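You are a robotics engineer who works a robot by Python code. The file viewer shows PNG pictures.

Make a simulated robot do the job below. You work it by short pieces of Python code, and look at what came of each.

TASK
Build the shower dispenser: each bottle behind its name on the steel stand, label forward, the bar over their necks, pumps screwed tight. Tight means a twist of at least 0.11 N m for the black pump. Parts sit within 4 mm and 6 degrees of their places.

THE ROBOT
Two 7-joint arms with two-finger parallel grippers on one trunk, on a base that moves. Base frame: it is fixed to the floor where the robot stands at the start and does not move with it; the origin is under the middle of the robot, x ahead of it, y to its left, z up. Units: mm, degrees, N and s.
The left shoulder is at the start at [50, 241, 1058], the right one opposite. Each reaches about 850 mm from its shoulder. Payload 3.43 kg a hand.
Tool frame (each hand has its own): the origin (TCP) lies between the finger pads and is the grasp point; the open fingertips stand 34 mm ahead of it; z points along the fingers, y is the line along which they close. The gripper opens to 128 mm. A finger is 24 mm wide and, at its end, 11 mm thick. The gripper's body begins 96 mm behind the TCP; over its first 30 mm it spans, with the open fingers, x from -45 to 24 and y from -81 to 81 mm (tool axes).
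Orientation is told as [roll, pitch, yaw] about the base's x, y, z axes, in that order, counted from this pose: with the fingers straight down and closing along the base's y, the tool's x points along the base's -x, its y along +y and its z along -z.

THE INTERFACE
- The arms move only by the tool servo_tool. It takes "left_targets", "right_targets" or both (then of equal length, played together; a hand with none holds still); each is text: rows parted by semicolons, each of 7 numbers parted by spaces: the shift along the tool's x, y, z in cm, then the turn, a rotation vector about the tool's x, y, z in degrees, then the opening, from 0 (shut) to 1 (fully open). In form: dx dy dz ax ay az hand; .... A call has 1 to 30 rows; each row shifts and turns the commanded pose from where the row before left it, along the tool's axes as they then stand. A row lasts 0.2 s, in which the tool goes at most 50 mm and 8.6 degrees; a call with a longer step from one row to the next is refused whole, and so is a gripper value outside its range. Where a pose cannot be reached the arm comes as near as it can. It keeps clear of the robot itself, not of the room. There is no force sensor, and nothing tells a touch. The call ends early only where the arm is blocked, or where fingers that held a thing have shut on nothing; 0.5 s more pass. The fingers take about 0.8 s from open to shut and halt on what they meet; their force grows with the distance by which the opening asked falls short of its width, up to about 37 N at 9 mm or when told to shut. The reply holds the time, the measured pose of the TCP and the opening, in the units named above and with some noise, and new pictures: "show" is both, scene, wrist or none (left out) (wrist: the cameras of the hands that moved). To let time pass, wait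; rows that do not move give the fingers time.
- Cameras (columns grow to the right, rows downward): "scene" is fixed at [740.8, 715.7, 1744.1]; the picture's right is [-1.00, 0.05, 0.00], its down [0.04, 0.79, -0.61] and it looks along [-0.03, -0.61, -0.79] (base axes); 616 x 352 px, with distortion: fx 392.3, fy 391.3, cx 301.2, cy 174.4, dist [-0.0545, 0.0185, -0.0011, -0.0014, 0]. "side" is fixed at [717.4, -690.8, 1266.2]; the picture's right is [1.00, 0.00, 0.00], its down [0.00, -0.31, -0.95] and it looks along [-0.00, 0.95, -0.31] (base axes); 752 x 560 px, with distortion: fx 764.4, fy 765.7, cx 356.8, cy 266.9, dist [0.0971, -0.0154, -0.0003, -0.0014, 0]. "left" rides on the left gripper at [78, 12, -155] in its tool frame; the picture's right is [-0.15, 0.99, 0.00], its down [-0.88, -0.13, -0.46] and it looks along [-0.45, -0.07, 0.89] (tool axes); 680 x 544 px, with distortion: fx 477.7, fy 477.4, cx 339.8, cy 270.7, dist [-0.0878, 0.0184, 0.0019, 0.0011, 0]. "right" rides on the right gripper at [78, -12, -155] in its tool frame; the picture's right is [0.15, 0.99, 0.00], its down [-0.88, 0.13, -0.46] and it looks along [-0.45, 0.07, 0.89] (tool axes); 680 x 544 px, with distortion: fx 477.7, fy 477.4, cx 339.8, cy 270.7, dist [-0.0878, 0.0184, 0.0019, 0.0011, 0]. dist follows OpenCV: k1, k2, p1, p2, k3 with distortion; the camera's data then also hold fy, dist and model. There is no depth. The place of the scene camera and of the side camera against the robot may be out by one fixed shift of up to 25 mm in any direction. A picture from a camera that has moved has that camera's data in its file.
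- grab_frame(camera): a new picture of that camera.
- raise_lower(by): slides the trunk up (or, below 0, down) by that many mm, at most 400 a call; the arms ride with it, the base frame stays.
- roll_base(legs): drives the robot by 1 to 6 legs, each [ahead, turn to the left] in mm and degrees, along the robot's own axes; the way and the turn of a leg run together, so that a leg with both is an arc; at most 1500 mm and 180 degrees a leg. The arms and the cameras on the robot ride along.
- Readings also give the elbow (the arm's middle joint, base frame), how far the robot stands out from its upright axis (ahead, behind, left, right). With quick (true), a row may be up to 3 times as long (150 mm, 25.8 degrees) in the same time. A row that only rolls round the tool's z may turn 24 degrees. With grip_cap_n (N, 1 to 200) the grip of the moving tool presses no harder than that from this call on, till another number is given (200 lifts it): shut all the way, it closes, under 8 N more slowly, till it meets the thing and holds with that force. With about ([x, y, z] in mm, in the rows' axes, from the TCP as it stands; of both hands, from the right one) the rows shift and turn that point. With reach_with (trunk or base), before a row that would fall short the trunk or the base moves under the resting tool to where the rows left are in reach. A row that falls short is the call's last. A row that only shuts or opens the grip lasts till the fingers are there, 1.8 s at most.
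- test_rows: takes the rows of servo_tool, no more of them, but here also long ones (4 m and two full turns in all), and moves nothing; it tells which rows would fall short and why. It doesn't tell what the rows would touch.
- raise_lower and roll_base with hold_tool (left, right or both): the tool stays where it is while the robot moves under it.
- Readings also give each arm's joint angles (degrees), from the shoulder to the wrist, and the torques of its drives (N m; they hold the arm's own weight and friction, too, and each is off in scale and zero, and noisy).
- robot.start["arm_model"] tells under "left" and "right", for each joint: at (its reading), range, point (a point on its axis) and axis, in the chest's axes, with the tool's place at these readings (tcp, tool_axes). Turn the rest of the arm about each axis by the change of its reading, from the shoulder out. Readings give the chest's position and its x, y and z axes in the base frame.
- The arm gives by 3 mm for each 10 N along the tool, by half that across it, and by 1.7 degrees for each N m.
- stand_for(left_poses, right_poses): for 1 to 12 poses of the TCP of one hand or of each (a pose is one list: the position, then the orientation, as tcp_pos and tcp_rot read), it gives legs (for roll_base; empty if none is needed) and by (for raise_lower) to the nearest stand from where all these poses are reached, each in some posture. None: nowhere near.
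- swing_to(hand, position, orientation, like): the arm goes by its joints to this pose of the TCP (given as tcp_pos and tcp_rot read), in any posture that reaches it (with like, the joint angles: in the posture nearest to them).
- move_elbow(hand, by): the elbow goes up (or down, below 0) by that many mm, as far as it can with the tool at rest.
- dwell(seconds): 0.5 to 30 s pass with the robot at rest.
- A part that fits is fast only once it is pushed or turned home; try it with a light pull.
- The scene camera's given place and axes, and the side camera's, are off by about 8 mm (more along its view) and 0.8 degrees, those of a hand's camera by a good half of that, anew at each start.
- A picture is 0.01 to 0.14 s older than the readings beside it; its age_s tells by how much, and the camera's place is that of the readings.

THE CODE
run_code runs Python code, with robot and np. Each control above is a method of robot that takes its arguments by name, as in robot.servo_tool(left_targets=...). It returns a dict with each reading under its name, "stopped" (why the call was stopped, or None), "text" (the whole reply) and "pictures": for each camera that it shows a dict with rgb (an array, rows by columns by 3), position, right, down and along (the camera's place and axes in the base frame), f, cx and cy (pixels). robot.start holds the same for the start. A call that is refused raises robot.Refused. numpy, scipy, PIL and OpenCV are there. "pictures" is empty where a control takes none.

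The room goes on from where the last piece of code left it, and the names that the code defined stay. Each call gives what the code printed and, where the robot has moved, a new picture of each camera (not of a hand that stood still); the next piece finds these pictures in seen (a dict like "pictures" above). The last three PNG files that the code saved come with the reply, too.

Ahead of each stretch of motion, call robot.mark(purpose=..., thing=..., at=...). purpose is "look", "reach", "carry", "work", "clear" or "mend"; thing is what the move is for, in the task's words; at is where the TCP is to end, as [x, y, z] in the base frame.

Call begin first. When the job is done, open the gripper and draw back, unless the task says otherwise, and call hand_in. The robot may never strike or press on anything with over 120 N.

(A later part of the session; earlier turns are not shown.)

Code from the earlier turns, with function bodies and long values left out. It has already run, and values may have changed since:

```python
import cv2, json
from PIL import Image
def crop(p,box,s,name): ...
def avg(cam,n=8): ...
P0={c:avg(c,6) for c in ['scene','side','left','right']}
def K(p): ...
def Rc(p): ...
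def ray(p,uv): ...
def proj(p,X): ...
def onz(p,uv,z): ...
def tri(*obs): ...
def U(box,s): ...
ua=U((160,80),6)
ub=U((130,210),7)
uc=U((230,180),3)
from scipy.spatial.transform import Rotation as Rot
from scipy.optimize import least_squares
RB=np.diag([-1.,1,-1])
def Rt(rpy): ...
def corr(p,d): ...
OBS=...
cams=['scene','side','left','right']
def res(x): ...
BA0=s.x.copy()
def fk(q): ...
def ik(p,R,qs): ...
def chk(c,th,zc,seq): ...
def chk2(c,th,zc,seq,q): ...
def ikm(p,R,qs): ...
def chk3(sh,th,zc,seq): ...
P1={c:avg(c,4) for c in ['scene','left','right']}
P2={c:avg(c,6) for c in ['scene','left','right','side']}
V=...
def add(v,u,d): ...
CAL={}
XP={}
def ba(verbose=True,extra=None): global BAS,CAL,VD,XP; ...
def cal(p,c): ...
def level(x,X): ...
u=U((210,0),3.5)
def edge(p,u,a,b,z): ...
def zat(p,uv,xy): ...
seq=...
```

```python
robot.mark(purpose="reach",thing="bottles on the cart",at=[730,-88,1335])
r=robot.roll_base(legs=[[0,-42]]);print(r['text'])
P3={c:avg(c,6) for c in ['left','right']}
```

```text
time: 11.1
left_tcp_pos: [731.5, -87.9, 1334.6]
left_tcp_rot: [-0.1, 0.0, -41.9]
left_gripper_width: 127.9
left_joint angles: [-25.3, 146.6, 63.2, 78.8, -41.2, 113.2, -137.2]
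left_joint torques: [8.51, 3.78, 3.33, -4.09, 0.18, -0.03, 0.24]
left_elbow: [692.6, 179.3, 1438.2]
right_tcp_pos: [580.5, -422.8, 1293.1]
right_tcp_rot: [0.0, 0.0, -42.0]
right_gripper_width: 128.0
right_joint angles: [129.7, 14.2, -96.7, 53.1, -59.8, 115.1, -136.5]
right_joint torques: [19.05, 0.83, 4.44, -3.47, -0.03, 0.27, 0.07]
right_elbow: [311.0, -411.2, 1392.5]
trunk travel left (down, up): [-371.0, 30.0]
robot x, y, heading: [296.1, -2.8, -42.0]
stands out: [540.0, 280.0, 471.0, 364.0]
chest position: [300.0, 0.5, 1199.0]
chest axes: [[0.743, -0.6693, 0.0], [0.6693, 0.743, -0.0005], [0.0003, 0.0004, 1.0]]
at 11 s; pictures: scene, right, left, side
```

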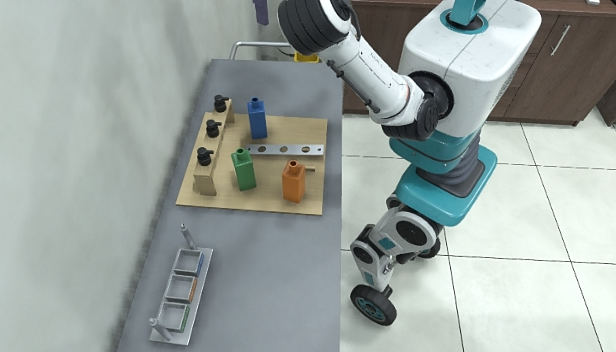

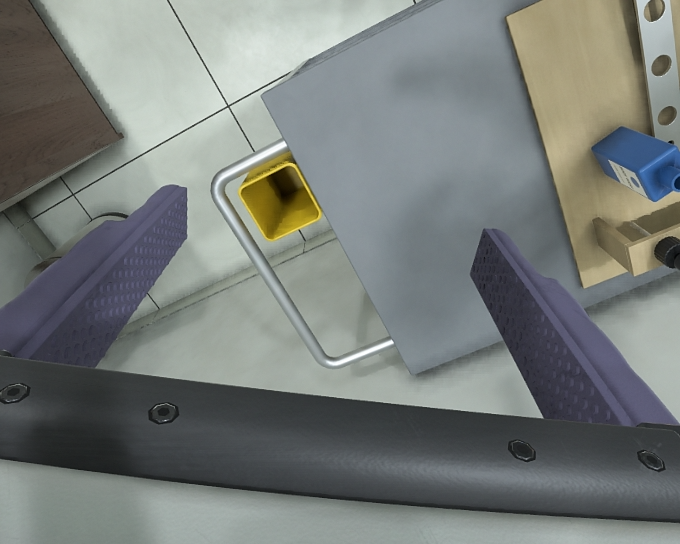

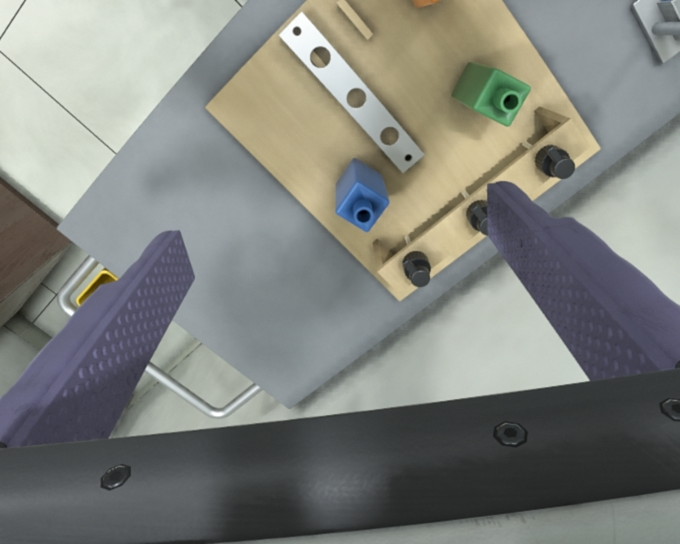

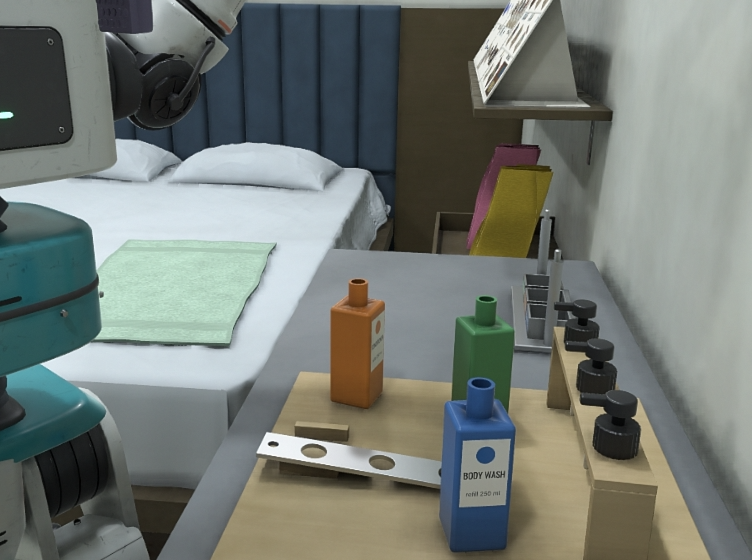

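```python
R3=cal(P3['right'],'right');L3=cal(P3['left'],'left')
for uv in [(130,323),(230,276),(330,231)]: 
    X=onz(R3,uv,0);print(X,X[0]-0.146*X[1])
for p,uv in [(R3,(412,375)),(L3,(290,408)),(L3,(670,118)),(VD['L2'],(355,359)),(VD['L2'],(555,353))]:
    X=onz(p,uv,844);print('cart back',X,X[0]-0.146*X[1])
crop(P3['left'],(195,0,615,310),3.3,'a.png')
crop(P3['right'],(100,200,440,390),4,'b.png')
```

```text
[  883.49986571 -1548.68714544     0.        ] 1109.6081889394584
[  940.69953809 -1112.63258027     0.        ] 1103.143894811169
[ 995.26555937 -731.80870127    0.        ] 1102.1096297504198
cart back [ 997.62434047 -557.85746341  844.        ] 1079.0715301260107
cart back [ 999.80155412 -552.04034705  844.        ] 1080.399444792522
cart back [1092.38698791  182.20000265  844.        ] 1065.7857875261975
cart back [1098.97330931  188.36096425  844.        ] 1071.4726085309362
cart back [1141.98986552  526.09190801  844.        ] 1065.180446945994
at 11 s; pictures: a.png, b.png
```

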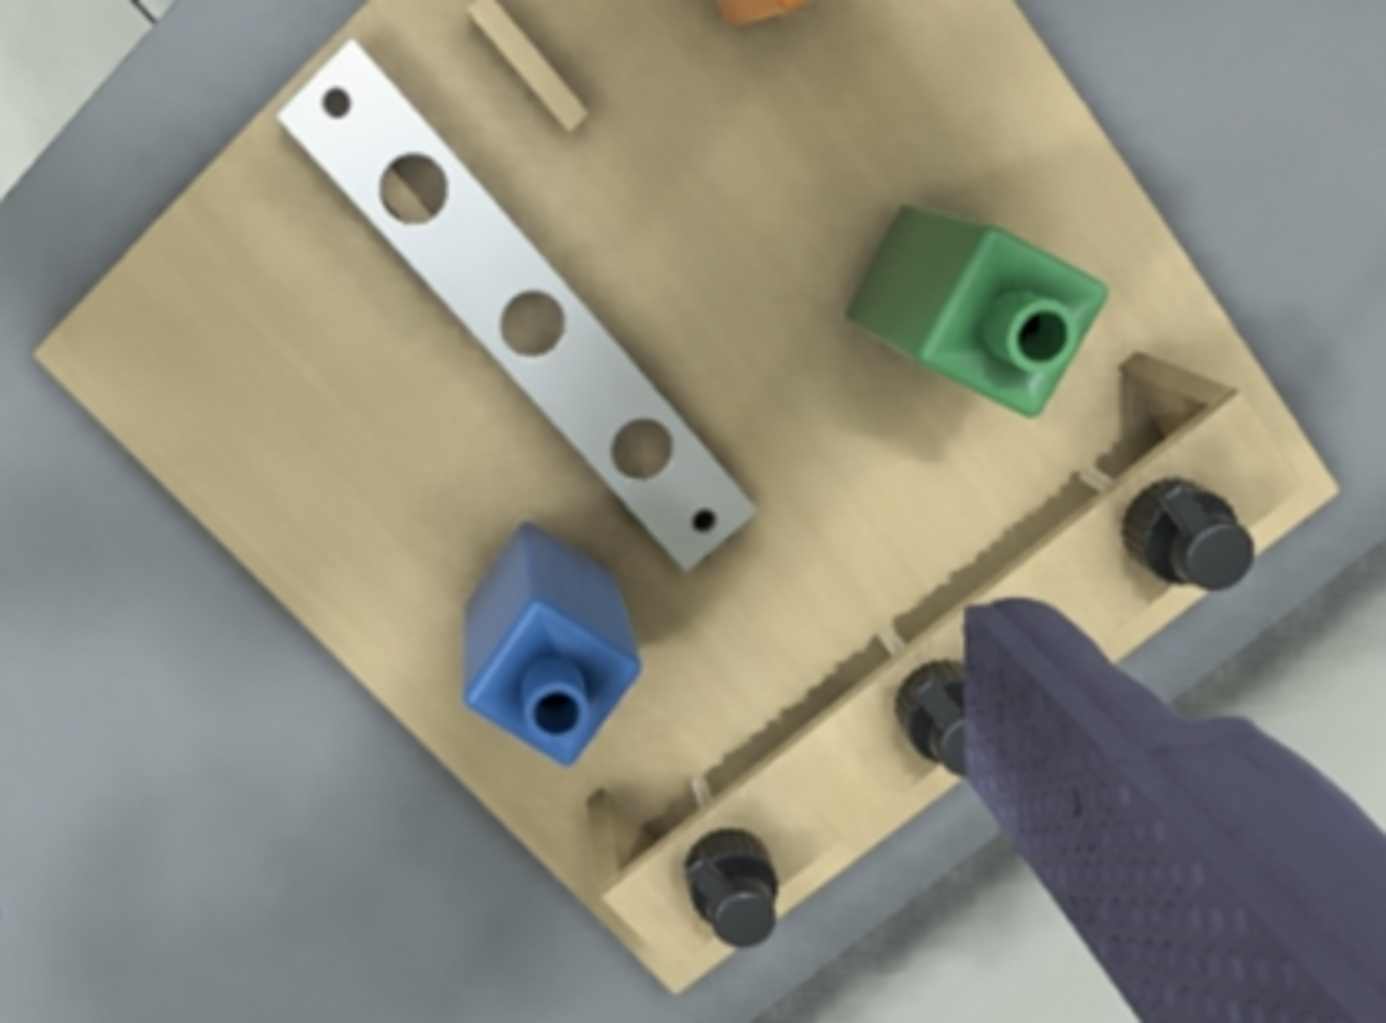

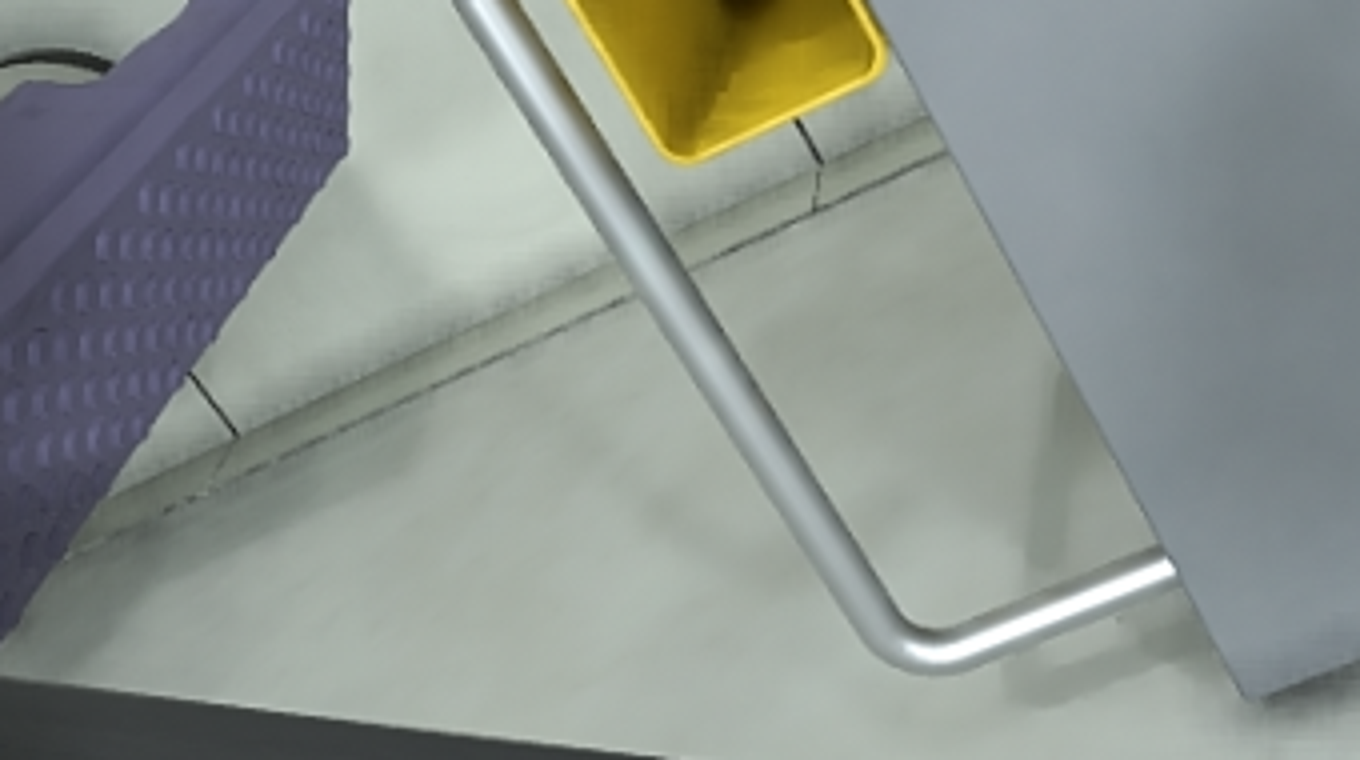

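```python
V['L3']=('left',P3['left'])
add('L3',U((195,0),3.3),{'bc2':(33,354),'bc4':(676,995),'bc3':(1339,490),'bh':(336,102),'bh1':(413,188),'bh2':(533,323),'bh3':(641,449),'bh4':(704,520),'barc1':(352,39),'barc2':(278,118),'barc3':(758,510),'barc4':(688,571),'blue':(556,711),'green':(1042,336),'p1':(744,918),'p3':(1220,557),'rk1':(603,896),'rk2':(1238,392),'rib2':(570,132)})
ba(extra=level,verbose=False)
print(XP['orange'])
robot.mark(purpose="reach",thing="orange CONDITIONER bottle",at=[727,82,950])
try:
    r=robot.swing_to(hand='left',position=[float(XP['orange'][0]),float(XP['orange'][1]),1076],orientation=[0,0,66.2],like=[100,89,-73,136,-68,108,-22]);print(r['text'])
    P4={c:avg(c,6) for c in ['left','side','scene']}
except robot.Refused as e: print('refused',e)
```

```text
cost 59.7 193
[[-2.98 -4.32 12.11 -0.5   0.59  0.82]
 [-2.19 -2.1   6.7  -0.61  0.55 -0.54]
 [ 1.76 -0.88  4.26  0.06  0.04  0.52]
 [ 0.61  0.24 -4.33  0.12  0.1   0.2 ]] [  2.6 -19.7   3.7] sig left [1.29 1.71 2.78 0.1  0.1  0.09]
scene 0.29 [] 
side 0.23 [] 
left 0.34 [] [-0.16  0.01 -0.05 -0.   -0.04  0.02]
right 0.33 [] [-0.05 -0.06 -0.04  0.   -0.01  0.  ]
L2 0.28 [] [ 0.17 -0.    0.02  0.01  0.04 -0.05]
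R2 0.26 [] [ 0.05  0.06  0.02 -0.    0.01 -0.  ]
L3 0.3 [] [ 0.01 -0.01  0.05 -0.   -0.    0.04]
[726.06148874  82.76826298 989.90909671]
time: 15.5
left_tcp_pos: [726.5, 82.4, 1075.2]
left_tcp_rot: [0.3, 0.2, 66.4]
left_gripper_width: 127.9
left_joint angles: [87.9, 90.3, -60.1, 136.5, -68.8, 108.6, -22.0]
left_joint torques: [3.45, 1.33, 3.76, -2.85, 0.16, -0.03, 0.17]
left_elbow: [717.9, 367.5, 1211.8]
right_tcp_pos: [580.4, -424.6, 1294.3]
right_tcp_rot: [0.0, 0.0, -42.1]
right_gripper_width: 128.0
right_joint angles: [129.8, 14.2, -96.7, 53.0, -59.8, 115.2, -136.5]
right_joint torques: [18.96, 1.02, 5.07, -3.07, 0.03, 0.16, 0.02]
right_elbow: [311.0, -411.2, 1392.5]
trunk travel left (down, up): [-371.0, 30.0]
robot x, y, heading: [296.1, -2.8, -42.0]
stands out: [540.0, 280.0, 614.0, 364.0]
chest position: [299.7, -0.0, 1198.7]
chest axes: [[0.7426, -0.6697, -0.0001], [0.6697, 0.7426, 0.0001], [0.0, -0.0001, 1.0]]
at 16 s; pictures: scene, left, side
```

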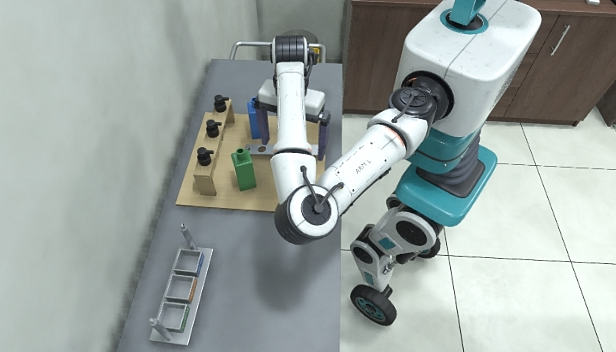

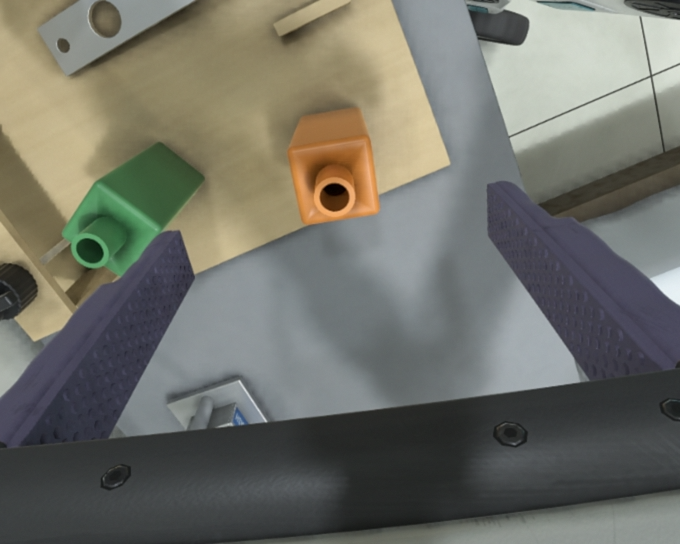

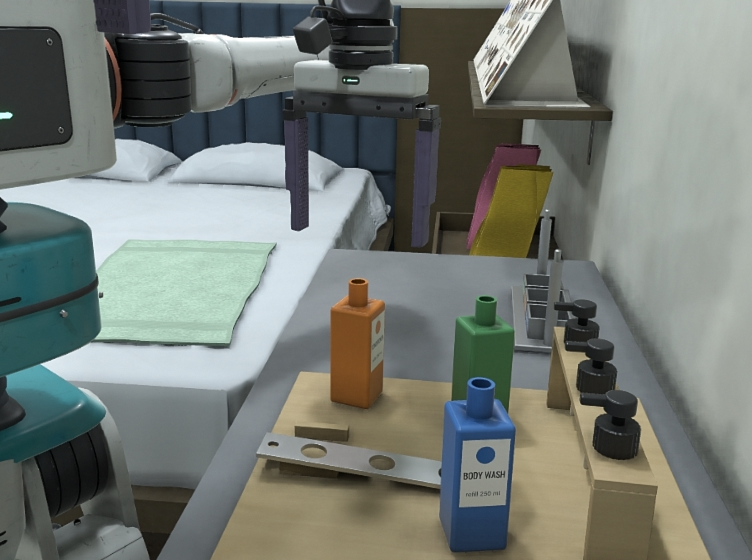

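```python
crop(P4['left'],(20,0,470,300),3,'a.png')
crop(P4['side'],(270,0,460,320),4,'b.png')
crop(P4['left'],(270,95,400,235),8,'c.png')
rr=robot.grab_frame(camera='left');print(rr.keys())
ps=np.array([robot.grab_frame(camera='left')['pictures']['left']['position'] for i in range(6)]);print(ps, P4['left']['position'])
```

```text
dict_keys(['stopped', 'text', 'taken', 'pictures'])
[[ 686.    15.7 1232. ]
 [ 686.    15.7 1232. ]
 [ 686.    15.7 1232. ]
 [ 686.    15.7 1232. ]
 [ 686.    15.7 1232. ]
 [ 686.    15.7 1232. ]] [ 686.    15.7 1232. ]
at 16 s; pictures: a.png, b.png, c.png
```

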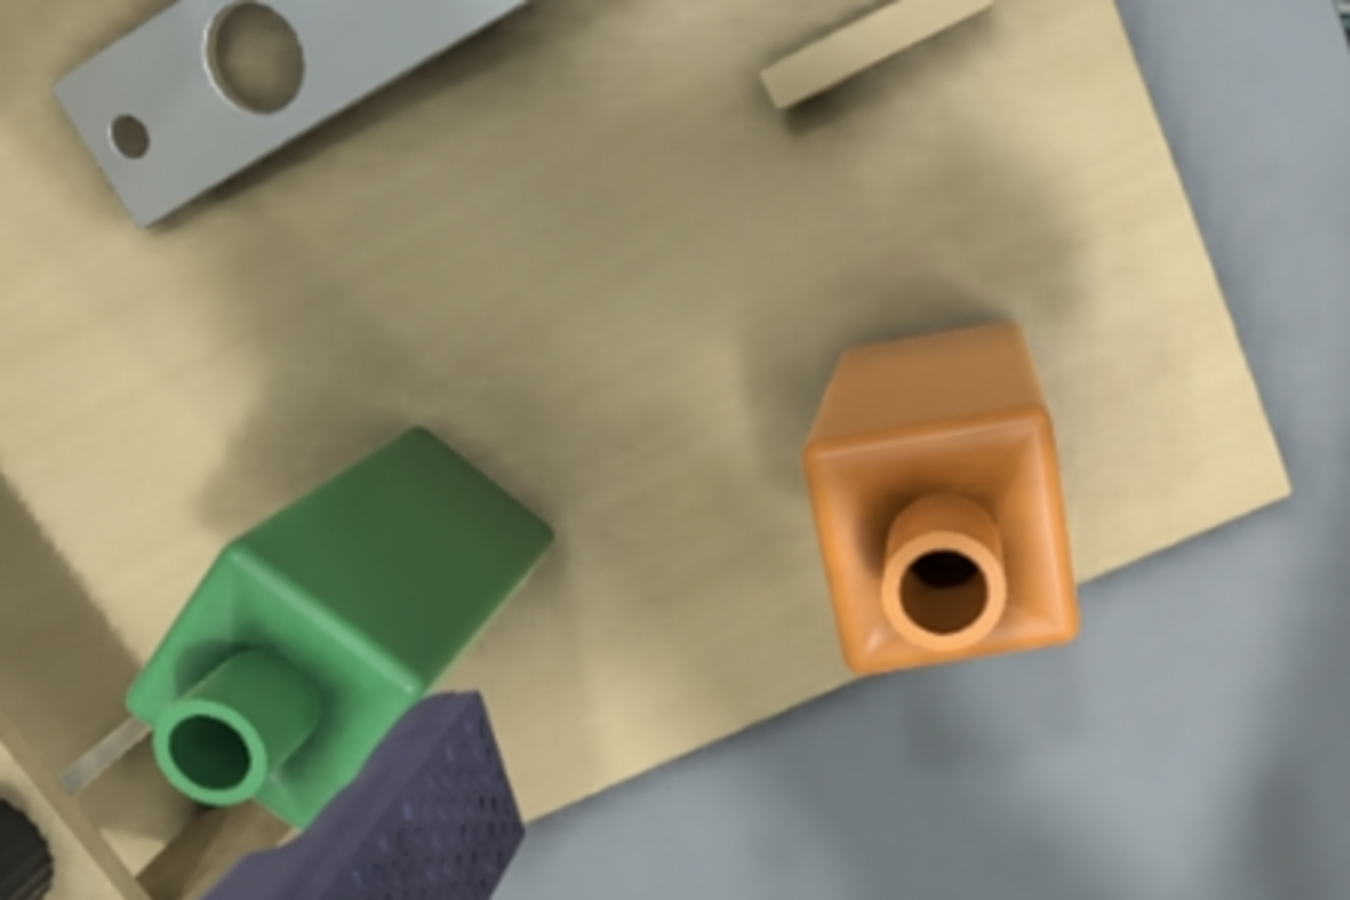

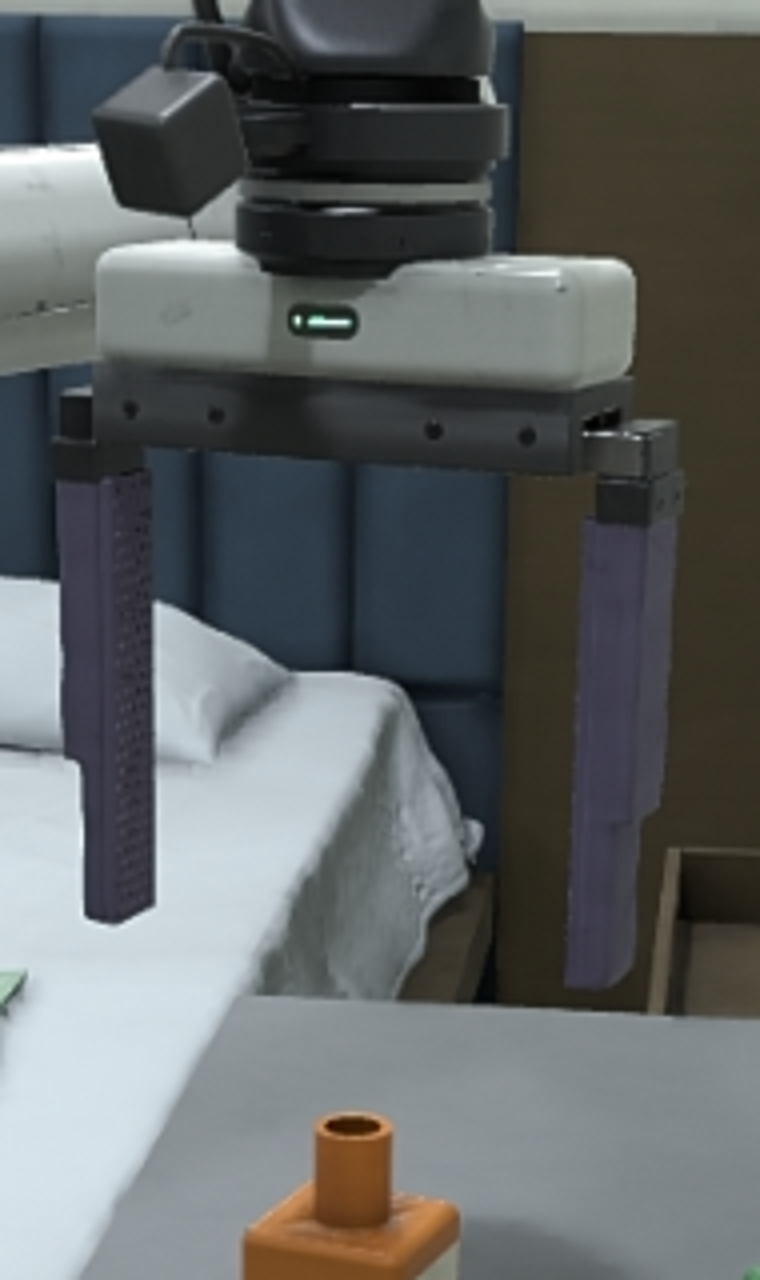

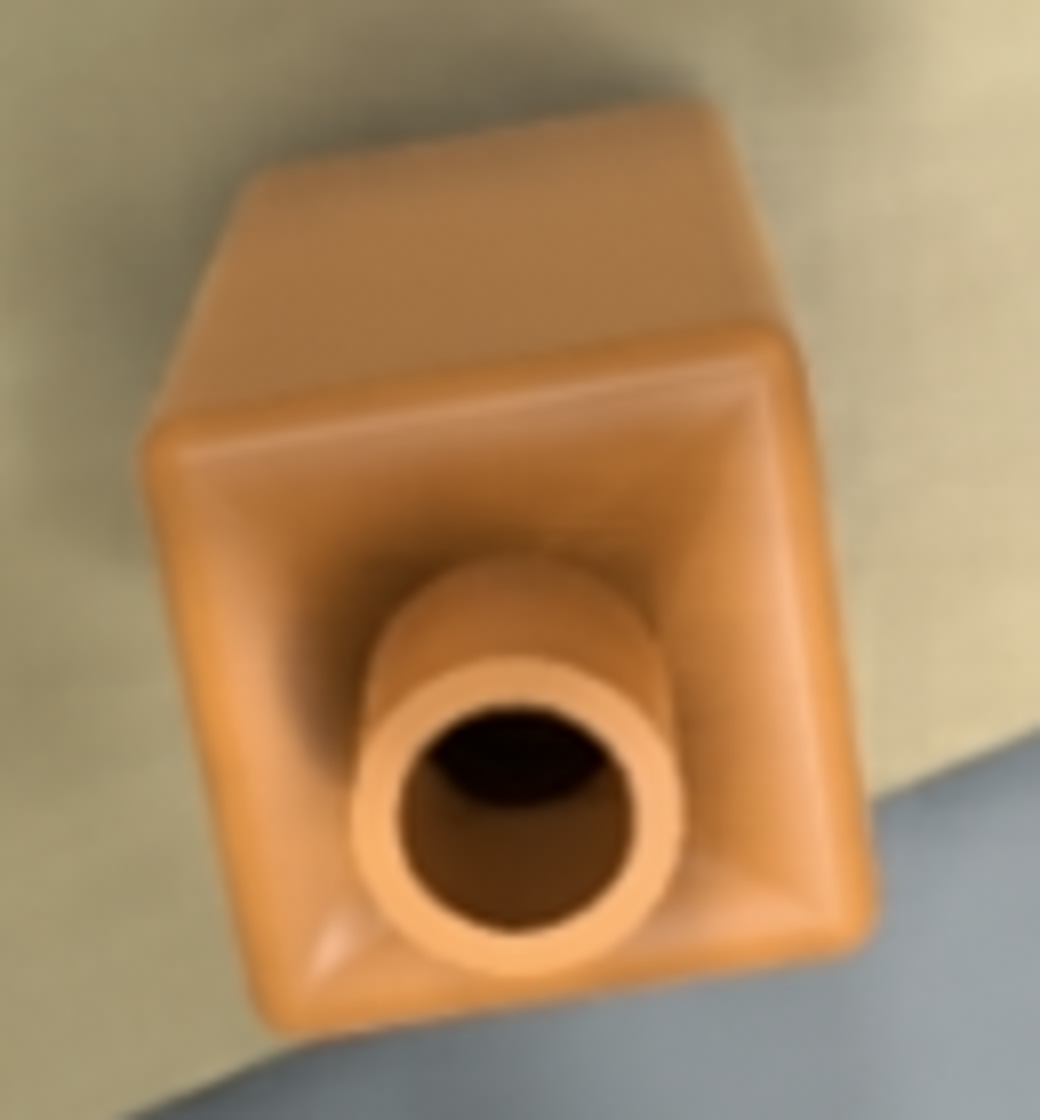

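```python
def camtool(p,pos,rot):
    R=Rt(rot);return (R.T@(p['position']-np.array(pos))).round(1),Rot.from_matrix(Rc(p)@R).as_rotvec(degrees=True).round(2)
for p,pos,rot in [(P0['left'],[380.3,222.4,1193.5],[0,0,0]),(P1['left'],[380.2,222.9,1333.9],[0,0,0]),(P2['left'],[678.7,224.1,1335.3],[0,0,.1]),(P3['left'],[731.5,-87.9,1334.6],[-.1,0,-41.9]),(P4['left'],[726.5,82.4,1075.2],[.3,.2,66.4])]: print(camtool(p,pos,rot))
V['L4']=('left',P4['left'])
add('L4',U((20,0),3),{'bc':(1292,491),'bh3':(253,58),'bh4':(128,137),'barc3':(143,228),'barc4':(53,88),'green':(209,752),'rib2':(758,73)})
add('L4',U((270,95),8),{'orange':(517,817)})
ba(extra=level,verbose=False)
print(XP['orange'],XP['green'],XP['blue'])
u=U((270,95),8)
for a,b in [((142,480),(247,990)),((310,1038),(840,957)),((876,890),(808,390))]:
    A,B,an=edge(VD['L4'],u,a,b,960);d=(B-A)[:2];d/=np.linalg.norm(d);c=(XP['orange']-A)[:2]
    print(round(an%90,1),round(abs(d[0]*c[1]-d[1]*c[0]),1))
R=Rt([.3,.2,66.4]);T=np.array([726.5,82.4,1075.2])
tips=np.array([[12,64,34],[-12,64,34],[12,-64,34],[-12,-64,34]])@R.T+T
print((proj(VD['side'],tips)-[270,0]+.5)*4-.5); print(proj(VD['L4'],tips))
def overlay(p,box,s,name,polys=(),pts=()):
    im=np.array(Image.fromarray(p['rgb']).crop(box).resize((int((box[2]-box[0])*s),int((box[3]-box[1])*s)),Image.BICUBIC))
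    f=lambda X:(((proj(p,X)-box[:2]+.5)*s-.5)*16).round().astype(np.int32)
    for i,P in enumerate(polys): cv2.polylines(im,[f(P)],True,(255,0,0),1,cv2.LINE_AA,4)
    for X in pts: cv2.circle(im,tuple(int(v) for v in f(X)[0]),40,(255,0,255),-1,cv2.LINE_AA,4)
    Image.fromarray(im).save(name)
overlay(VD['L4'],(140,160,540,310),3.5,'a.png',pts=tips)
```

```text
(array([  75.1,   11.7, -155.5]), array([ 20.03,  23.28, -96.22]))
(array([  76.7,   11.3, -156.2]), array([ 20.07,  23.21, -96.24]))
(array([  77.4,    9.5, -156.2]), array([ 20.16,  23.29, -96.41]))
(array([  76.4,   10.9, -156.9]), array([ 20.05,  23.2 , -96.35]))
(array([  77.9,   11.2, -156.5]), array([ 19.94,  23.27, -96.4 ]))
cost 66.6 209
[[-2.82 -4.02 10.79 -0.5   0.55  0.86]
 [-1.95 -1.84  5.76 -0.61  0.58 -0.59]
 [ 2.19 -0.83  4.32 -0.02  0.05  0.58]
 [ 0.47  0.49 -4.03  0.06  0.07  0.2 ]] [  3.2 -19.7   3.3] sig left [0.7  1.42 2.63 0.07 0.08 0.07]
scene 0.29 [] 
side 0.22 [] 
left 0.32 [] [-0.16 -0.06 -0.01  0.01 -0.03  0.02]
right 0.34 [] [-0.04 -0.13 -0.03  0.01 -0.01  0.  ]
L2 0.3 [] [ 0.12  0.04  0.08  0.    0.03 -0.1 ]
R2 0.27 [] [ 0.05  0.14  0.01 -0.01  0.01 -0.  ]
L3 0.34 [] [ 0.04 -0.05  0.06 -0.    0.01  0.02]
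L4 0.28 [] [ 0.03  0.06 -0.12 -0.01 -0.    0.03]
[727.23030782  82.85837745 989.22977148] [859.24790963  33.90119285 988.97466561] [ 823.65860372 -154.66949778  989.15992608]
66.4 23.7
66.5 24.0
66.7 23.5
[[118.86854364 923.00332596]
 [158.66069762 902.10755199]
 [563.38131327 985.40698225]
 [593.9245226  961.62951938]]
[[486.43877151 183.29095737]
 [487.75595857 237.07700573]
 [181.70591216 229.60631193]
 [197.76784963 278.92077593]]
at 16 s; pictures: a.png
```

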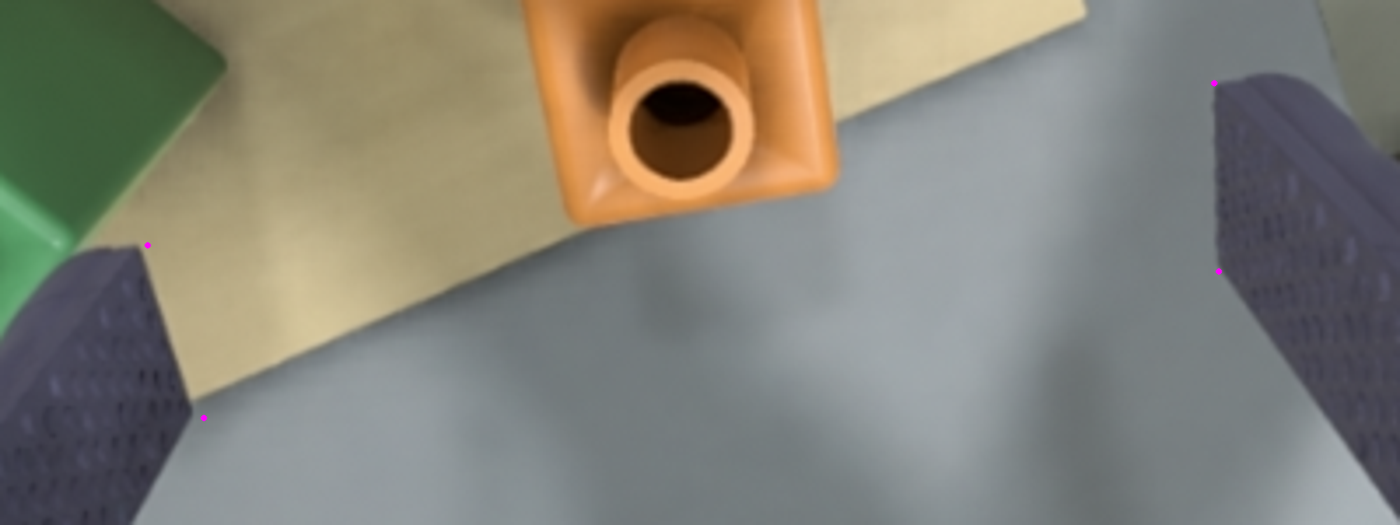

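```python
CT=[]
def logct(p,pos,rot):
    R=Rt(rot);CT.append(np.r_[R.T@(p['position']-np.array(pos)),Rot.from_matrix(Rc(p)@R).as_rotvec()])
for p,pos,rot in [(P0['left'],[380.3,222.4,1193.5],[0,0,0]),(P1['left'],[380.2,222.9,1333.9],[0,0,0]),(P2['left'],[678.7,224.1,1335.3],[0,0,.1]),(P3['left'],[731.5,-87.9,1334.6],[-.1,0,-41.9]),(P4['left'],[726.5,82.4,1075.2],[.3,.2,66.4])]: logct(p,pos,rot)
def tool(p):
    m=np.mean(CT,0);R=Rc(p).T@Rot.from_rotvec(m[3:]).as_matrix();return p['position']-R@m[:3],R
def rpy(R,near=None):
    e=Rot.from_matrix(R@RB).as_euler('xyz',degrees=True)
    if near is not None: e[2]+=360*round((near-e[2])/360)
    return e
ST=dict(pic=P4['left'],yaw=66.2,open=128.)
def now():
    T,R=tool(ST['pic']);e=rpy(R,ST['yaw']);return np.r_[T,e]
def plan(wps,v=38,w=8.2,blend=25,slow=8):
    # wps rows: x y z roll pitch yaw opening(mm); smooth path from the measured pose
    W=np.array([np.r_[now(),ST['open']]]+[list(a) for a in wps],float)
    seg=lambda a,b:max(np.linalg.norm((b-a)[:3])/v,np.linalg.norm((b-a)[3:6])/w,abs(b[6]-a[6])/35)
    pts=[W[0]]
    for i in range(1,len(W)-1):
        a,b,c=W[i-1:i+2];fa=min(.45,blend/max(np.linalg.norm((b-a)[:3]),1e-6));fc=min(.45,blend/max(np.linalg.norm((c-b)[:3]),1e-6))
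        A=b+(a-b)*fa;C=b+(c-b)*fc
        pts+=[(1-t)**2*A+2*t*(1-t)*b+t*t*C for t in np.linspace(0,1,9)]
    pts.append(W[-1]);pts=np.array(pts)
    s=np.r_[0,np.cumsum([seg(a,b)+1e-9 for a,b in zip(pts[:-1],pts[1:])])];Ls=s[-1]
    for n in range(1,200):
        st=np.minimum(1,np.minimum(.45+.4*np.arange(n),slow/v*1.9**np.minimum(np.arange(n)[::-1],20)))
        if st.sum()>=Ls:break
    ss=np.cumsum(st)*Ls/st.sum()
    return np.r_[W[:1],np.array([[np.interp(t,s,pts[:,k]) for k in range(7)] for t in ss])]
def rows(Pth):
    out=[]
    for a,b in zip(Pth[:-1],Pth[1:]):
        Ra,Rb=Rt(a[3:6]),Rt(b[3:6]);d=Ra.T@(b[:3]-a[:3])/10;rv=Rot.from_matrix(Ra.T@Rb).as_rotvec(degrees=True)
        out.append(' '.join('%.4f'%x for x in np.r_[d,rv,np.clip(b[6]/128,0,1)]))
    return out
def after(r,quiet=False):
    ST['pic']=r['pictures']['left'] if 'left' in r['pictures'] else robot.grab_frame(camera='left')['pictures']['left']
    logct(ST['pic'],r['left_tcp_pos'],r['left_tcp_rot']);ST['r']=r
    if not quiet or r['stopped']:
        print('t',r['time'],'pose',now().round(2),'read',r['left_tcp_pos'],r['left_tcp_rot'],'w',r['left_gripper_width'],'\n q',r['left_joint angles'],'tau',r['left_joint torques'],'chest',r['chest position'],r['stopped'])
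        tail=r['text'].split('chest axes')[-1].split('\n')[1:]
        if tail: print(tail)
def send(rw,quiet=False,**kw):
    for i in range(0,len(rw),30):
        r=robot.servo_tool(left_targets='; '.join(rw[i:i+30]),show='wrist',**kw)
        if r['stopped']: break
    after(r,quiet);return r
def go(wps,test=False,kw={},quiet=False,**k):
    Pth=plan(wps,**k);rw=rows(Pth)
    if test:
        st=int(np.ceil(len(rw)/29));Q=np.r_[Pth[:-1:st],Pth[-1:]]
        print(len(rw),robot.test_rows(left_targets='; '.join(rows(Q)))['text']);return Pth
    ST['yaw']=Pth[-1][5];ST['open']=Pth[-1][6]
    return send(rw,quiet,**kw)
def grip(mm,**kw):
    ST['open']=mm;return send(['0 0 0 0 0 0 %.4f'%(mm/128)],**kw)
print(now())
o=XP['orange'];wp=[[o[0],o[1],1020,0,0,66.5,80],[o[0],o[1],950,0,0,66.5,66]]
go(wp,test=True)
```

```text
[7.25924529e+02 8.11504818e+01 1.07534973e+03 2.43136005e-01
 2.60444428e-01 6.63109025e+01]
6 every row is in reach
at 16 s; pictures: scene, side
```

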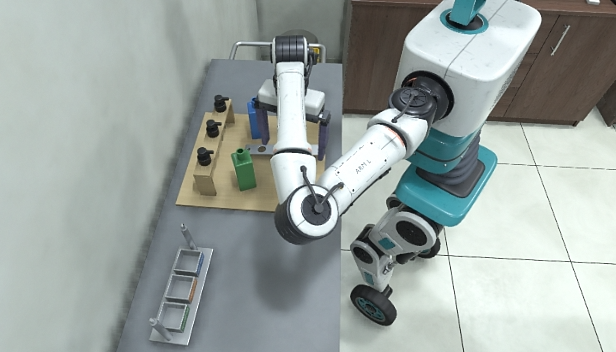

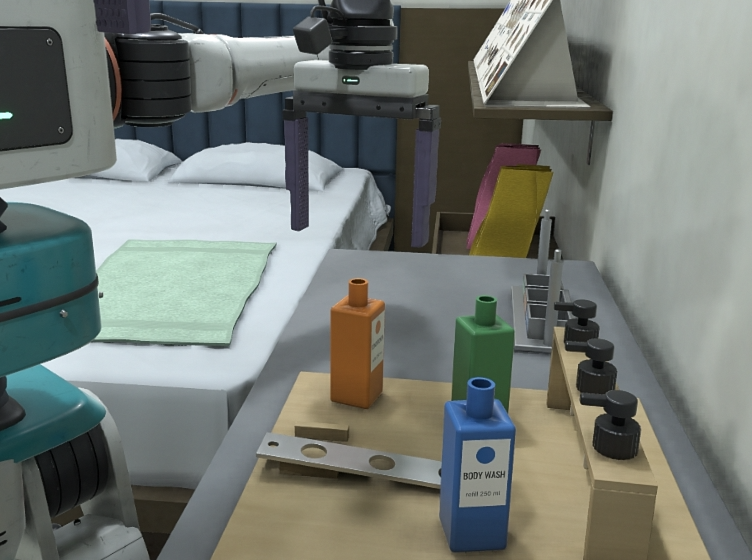

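```python
np.set_printoptions(suppress=True,linewidth=160)
go(wp)
def circ(c,r,R=np.eye(3)):
    t=np.linspace(0,2*np.pi,48,endpoint=False);return np.array(c)+np.c_[r*np.cos(t),r*np.sin(t),0*t]@R.T
def sq(c,h,yaw,h2=None):
    h2=h2 or h;return np.array(c)+np.array([[h,h2,0],[-h,h2,0],[-h,-h2,0],[h,-h2,0]])@Rot.from_euler('z',yaw,degrees=True).as_matrix().T
P5=avg('left',4);p=cal(P5,'left')
overlay(p,(200,130,480,430),4,'a.png',[circ(o,11),circ(o,8),sq([o[0],o[1],961],23.5,66.5),sq([o[0],o[1],848],23.5,66.5)])
```

```text
t 17.0 pose [728.67  83.74 950.56  -0.13  -0.27  66.19] read [728.3, 85.4, 949.9] [-0.2, -0.4, 66.3] w 65.7 
 q [70.7, 95.9, -74.9, 141.8, -92.3, 86.1, -25.5] tau [3.67, 4.37, 4.13, -0.81, 0.17, 0.04, 0.25] chest [299.8, 0.1, 1198.7] None
at 17 s; pictures: scene, left, side, a.png
```

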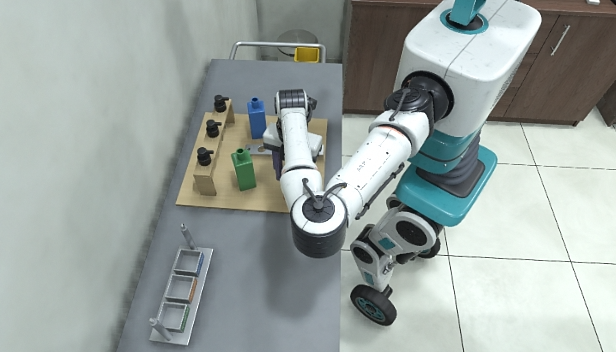

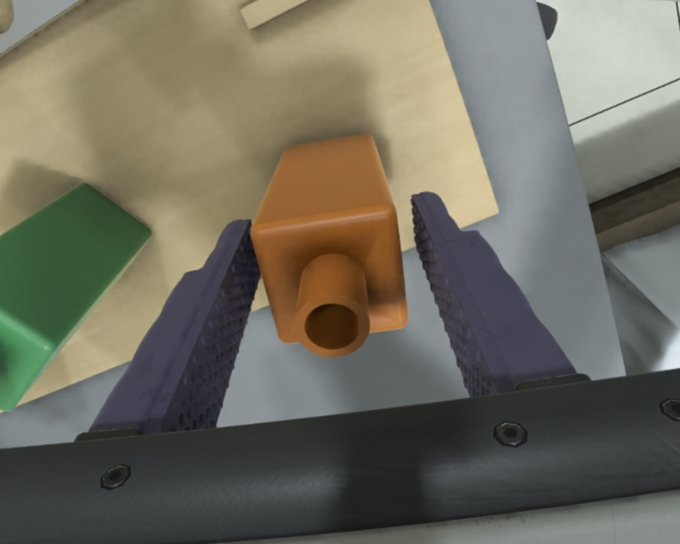

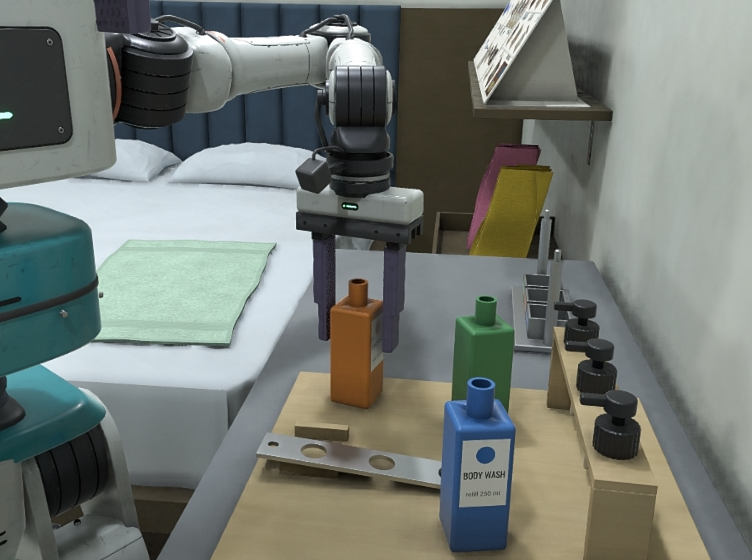

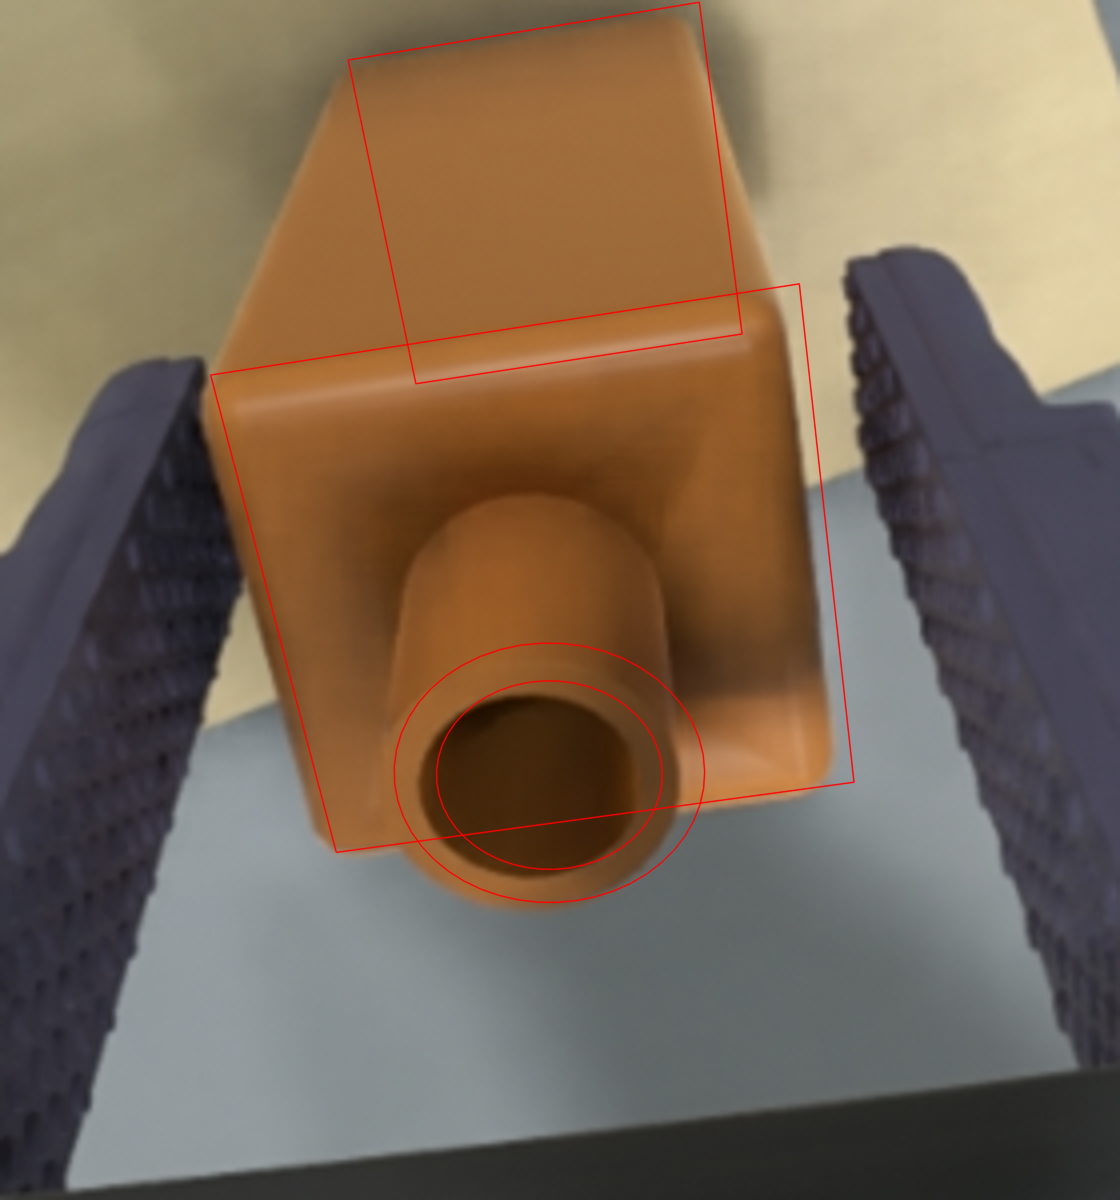

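```python
def patches(p,names,name='a.png',h=14,s=12,XX=None):
    XX=XX or XP;tiles=[];us={}
    for n in names:
        uv=proj(p,XX[n])[0];c=np.round(uv).astype(int);box=(c[0]-h,c[1]-h,c[0]+h,c[1]+h)
        im=np.array(Image.fromarray(p['rgb']).crop(box).resize((2*h*s,2*h*s),Image.BICUBIC))
        q=(uv-box[:2]+.5)*s-.5;cv2.circle(im,(int(round(q[0])),int(round(q[1]))),2,(255,0,255),-1);cv2.putText(im,n,(4,16),0,.6,(255,0,0),1)
        i=len(tiles);ox,oy=(i%4)*2*h*s,(i//4)*2*h*s
        us[n]=(lambda box,ox,oy:lambda x,y:U(box,s)(x-ox,y-oy))(box,ox,oy);tiles.append(im);print(n,(q+[ox,oy]).round(0),end='; ')
    while len(tiles)%4: tiles.append(tiles[0]*0)
    Image.fromarray(np.vstack([np.hstack(tiles[i:i+4]) for i in range(0,len(tiles),4)])).save(name);return us
us=patches(p,['bc','rib2'])
print(np.array(CT)[:,:3].round(1))
crop(P5,(200,170,460,260),5,'b.png')
```

```text
bc [177. 171.]; rib2 [505. 168.]; [[  75.1   11.7 -155.5]
 [  76.7   11.3 -156.2]
 [  77.4    9.5 -156.2]
 [  76.4   10.9 -156.9]
 [  77.9   11.2 -156.5]
 [  77.9    9.7 -157.3]]
at 17 s; pictures: a.png, b.png
```

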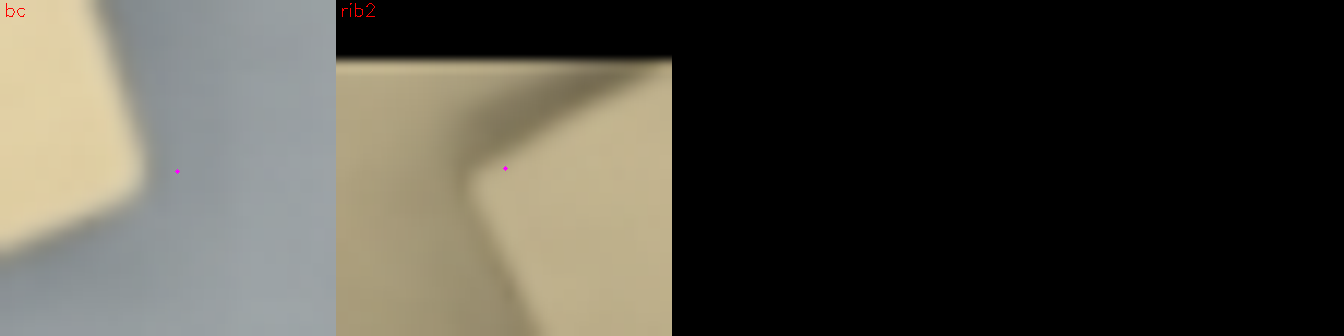

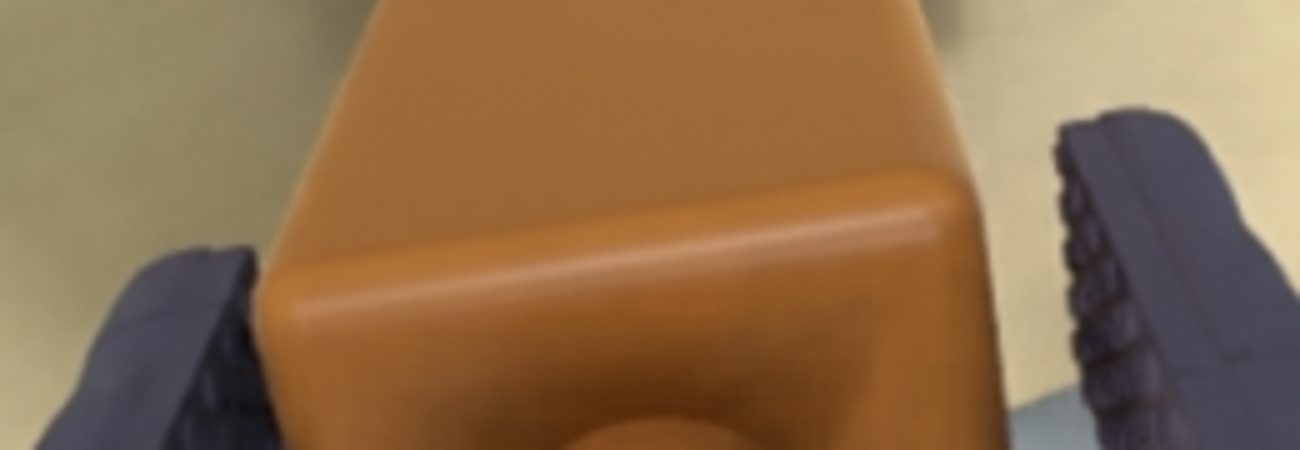

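```python
RAW={'left':(P0['left'],[380.3,222.4,1193.5],[0,0,0]),'L2':(P2['left'],[678.7,224.1,1335.3],[0,0,.1]),'L3':(P3['left'],[731.5,-87.9,1334.6],[-.1,0,-41.9]),'L4':(P4['left'],[726.5,82.4,1075.2],[.3,.2,66.4]),'L5':(P5,ST['r']['left_tcp_pos'],ST['r']['left_tcp_rot'])}
def camat(p,T,R):
    m=np.mean(CT,0);q=dict(p);q['position']=np.array(T)+R@m[:3];q['right'],q['down'],q['along']=Rot.from_rotvec(m[3:]).as_matrix()@R.T;return q
def fuse(p,pos,rot):
    T,R=tool(p);return camat(p,(T+np.array(pos))/2,Rot.from_matrix(np.array([R,Rt(rot)])).mean().as_matrix())
def now():
    T,R=tool(fuse(ST['pic'],ST['r']['left_tcp_pos'],ST['r']['left_tcp_rot']));return np.r_[T,rpy(R,ST['yaw'])]
def intool(p): return cal(camat(p,[0,0,0],np.eye(3)),'left')
def snap(name,n=4):
    p=avg('left',n);RAW[name]=(p,ST['r']['left_tcp_pos'],ST['r']['left_tcp_rot']);return cal(fuse(*RAW[name]),'left')
OBS['bc']['L5']=us['bc'](152,194);OBS['rib2']['L5']=us['rib2'](463,177);OBS['orange']['L5']=U((200,130),4)(527,784)
u1=U((140,160),3.5);u2=U((200,170),5)
FT=[((1,1),127.9,u1(1215,84)),((-1,1),127.9,u1(1219,266)),((1,-1),127.9,u1(138,247)),((-1,-1),127.9,u1(193,411)),((1,1),65.7,u2(1058,127)),((1,-1),65.7,u2(252,246))]
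def ba(verbose=False,extra=level):
    global CAL,XP,VD,BAS,BAX
    for v in RAW:
        if any(v in OBS[n] for n in OBS): V[v]=('left',fuse(*RAW[v]))
    names=[n for n in OBS if len(OBS[n])>=2]; vs=[v for v in V if V[v][0] in('left','right')]
    X0=np.array([XP[n] if n in XP else tri(*[(cal(V[c][1],V[c][0]),uv) for c,uv in OBS[n].items()])[0] for n in names])
    n0=29+6*len(vs);pt=camat(P5,[0,0,0],np.eye(3))
    idx={v:[i for i,n in enumerate(names) if v in OBS[n]] for v in V}
    uv={v:np.array([OBS[names[i]][v] for i in idx[v]]) for v in V}
    def cam(x,v):
        c,p=V[v];i=cams.index(c);d=x[6*i:6*i+6].copy()
        if v in vs: j=29+6*vs.index(v);d=d+x[j:j+6]
        q=corr(p,d)
        if i<2:q['position']=q['position']+x[24:27]
        return q
    def res(x):
        X=x[n0:].reshape(-1,3)
        r=[((proj(cam(x,v),X[idx[v]])-uv[v])/0.35).ravel() for v in V if idx[v]]
        r+=[x[:12]/np.tile([5,5,8,.5,.5,.5],2),x[12:24]/np.tile([3,3,4,.3,.3,.3],2),x[24:27]/12,x[27:29]/.7,x[29:n0]/np.tile([.55,.55,.55,.06,.06,.06],len(vs))]
        r.append(((proj(corr(pt,x[12:18]),[[s[0]*(12+x[27]),s[1]*(w/2+x[28]),34] for s,w,_ in FT])-[f[2] for f in FT])/1.5).ravel())
        if extra: r.append(extra(x,dict(zip(names,X))))
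        return np.concatenate(r)
    s=least_squares(res,np.r_[BAS.x[:27],np.zeros(n0-27),X0.ravel()],loss='soft_l1',f_scale=2,max_nfev=15);x=s.x;BAS=s
    sg=np.sqrt(np.diag(np.linalg.inv(s.jac.T@s.jac)))
    CAL={c:x[6*i:6*i+6] for i,c in enumerate(cams)};CAL['sh']=x[24:27];XP=dict(zip(names,x[n0:].reshape(-1,3)))
    VD={v:cam(x,v) for v in V}
    print('cost',round(s.cost,1),len(s.fun)-len(x),'left',x[12:18].round(2),'sig',sg[12:18].round(2),x[27:29].round(2))
    for v in V:
        if not idx[v]: continue
        e=np.linalg.norm(proj(VD[v],x[n0:].reshape(-1,3)[idx[v]])-uv[v],axis=1)
        print(v,e.mean().round(2),[(names[i],round(float(a),1)) for i,a in zip(idx[v],e) if a>1], x[29+6*vs.index(v):35+6*vs.index(v)].round(2) if v in vs else '')
    if verbose:
        for n,e in zip(names,sg[n0:].reshape(-1,3)): print(n,XP[n].round(1),e.round(1))
ba()
def toolv(q):
    t=intool(q);R=Rc(q).T@Rc(t);return q['position']-R@t['position'],R
T,R=toolv(VD['L5']);print(T,rpy(R),XP['orange'],'neck in tool',R.T@(XP['orange']-T),'board',XP['bc'])
```

```text
cost 78.3 227 left [ 2.66 -1.68  5.03 -0.05  0.11  0.46] sig [0.38 0.38 1.23 0.07 0.07 0.08] [-0.51  0.34]
scene 0.28 [] 
side 0.23 [('rk1', 1.0)] 
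left 0.3 [] [-0.12  0.04  0.05 -0.   -0.02  0.01]
right 0.33 [] [-0.19 -0.34 -0.11  0.02 -0.02  0.01]
L2 0.29 [('rk2', 1.0)] [ 0.04  0.04  0.12  0.01  0.02 -0.11]
R2 0.26 [] [ 0.2   0.36  0.06 -0.01  0.03 -0.01]
L3 0.32 [] [ 0.17  0.05  0.05 -0.01  0.03  0.03]
L4 0.25 [] [-0.2   0.15 -0.26 -0.03 -0.03  0.07]
L5 0.24 [] [ 0.58 -0.21  0.14  0.04  0.02 -0.01]
[727.83618488  84.71081436 949.95041841] [-0.15127225 -0.29703032 66.26300211] [727.30259312  83.5228007  987.62199937] neck in tool [  1.10699055  -0.08924725 -37.67772174] board [658.03177115 149.64403209 845.66564733]
at 17 s; pictures: none, as the robot has not moved
```

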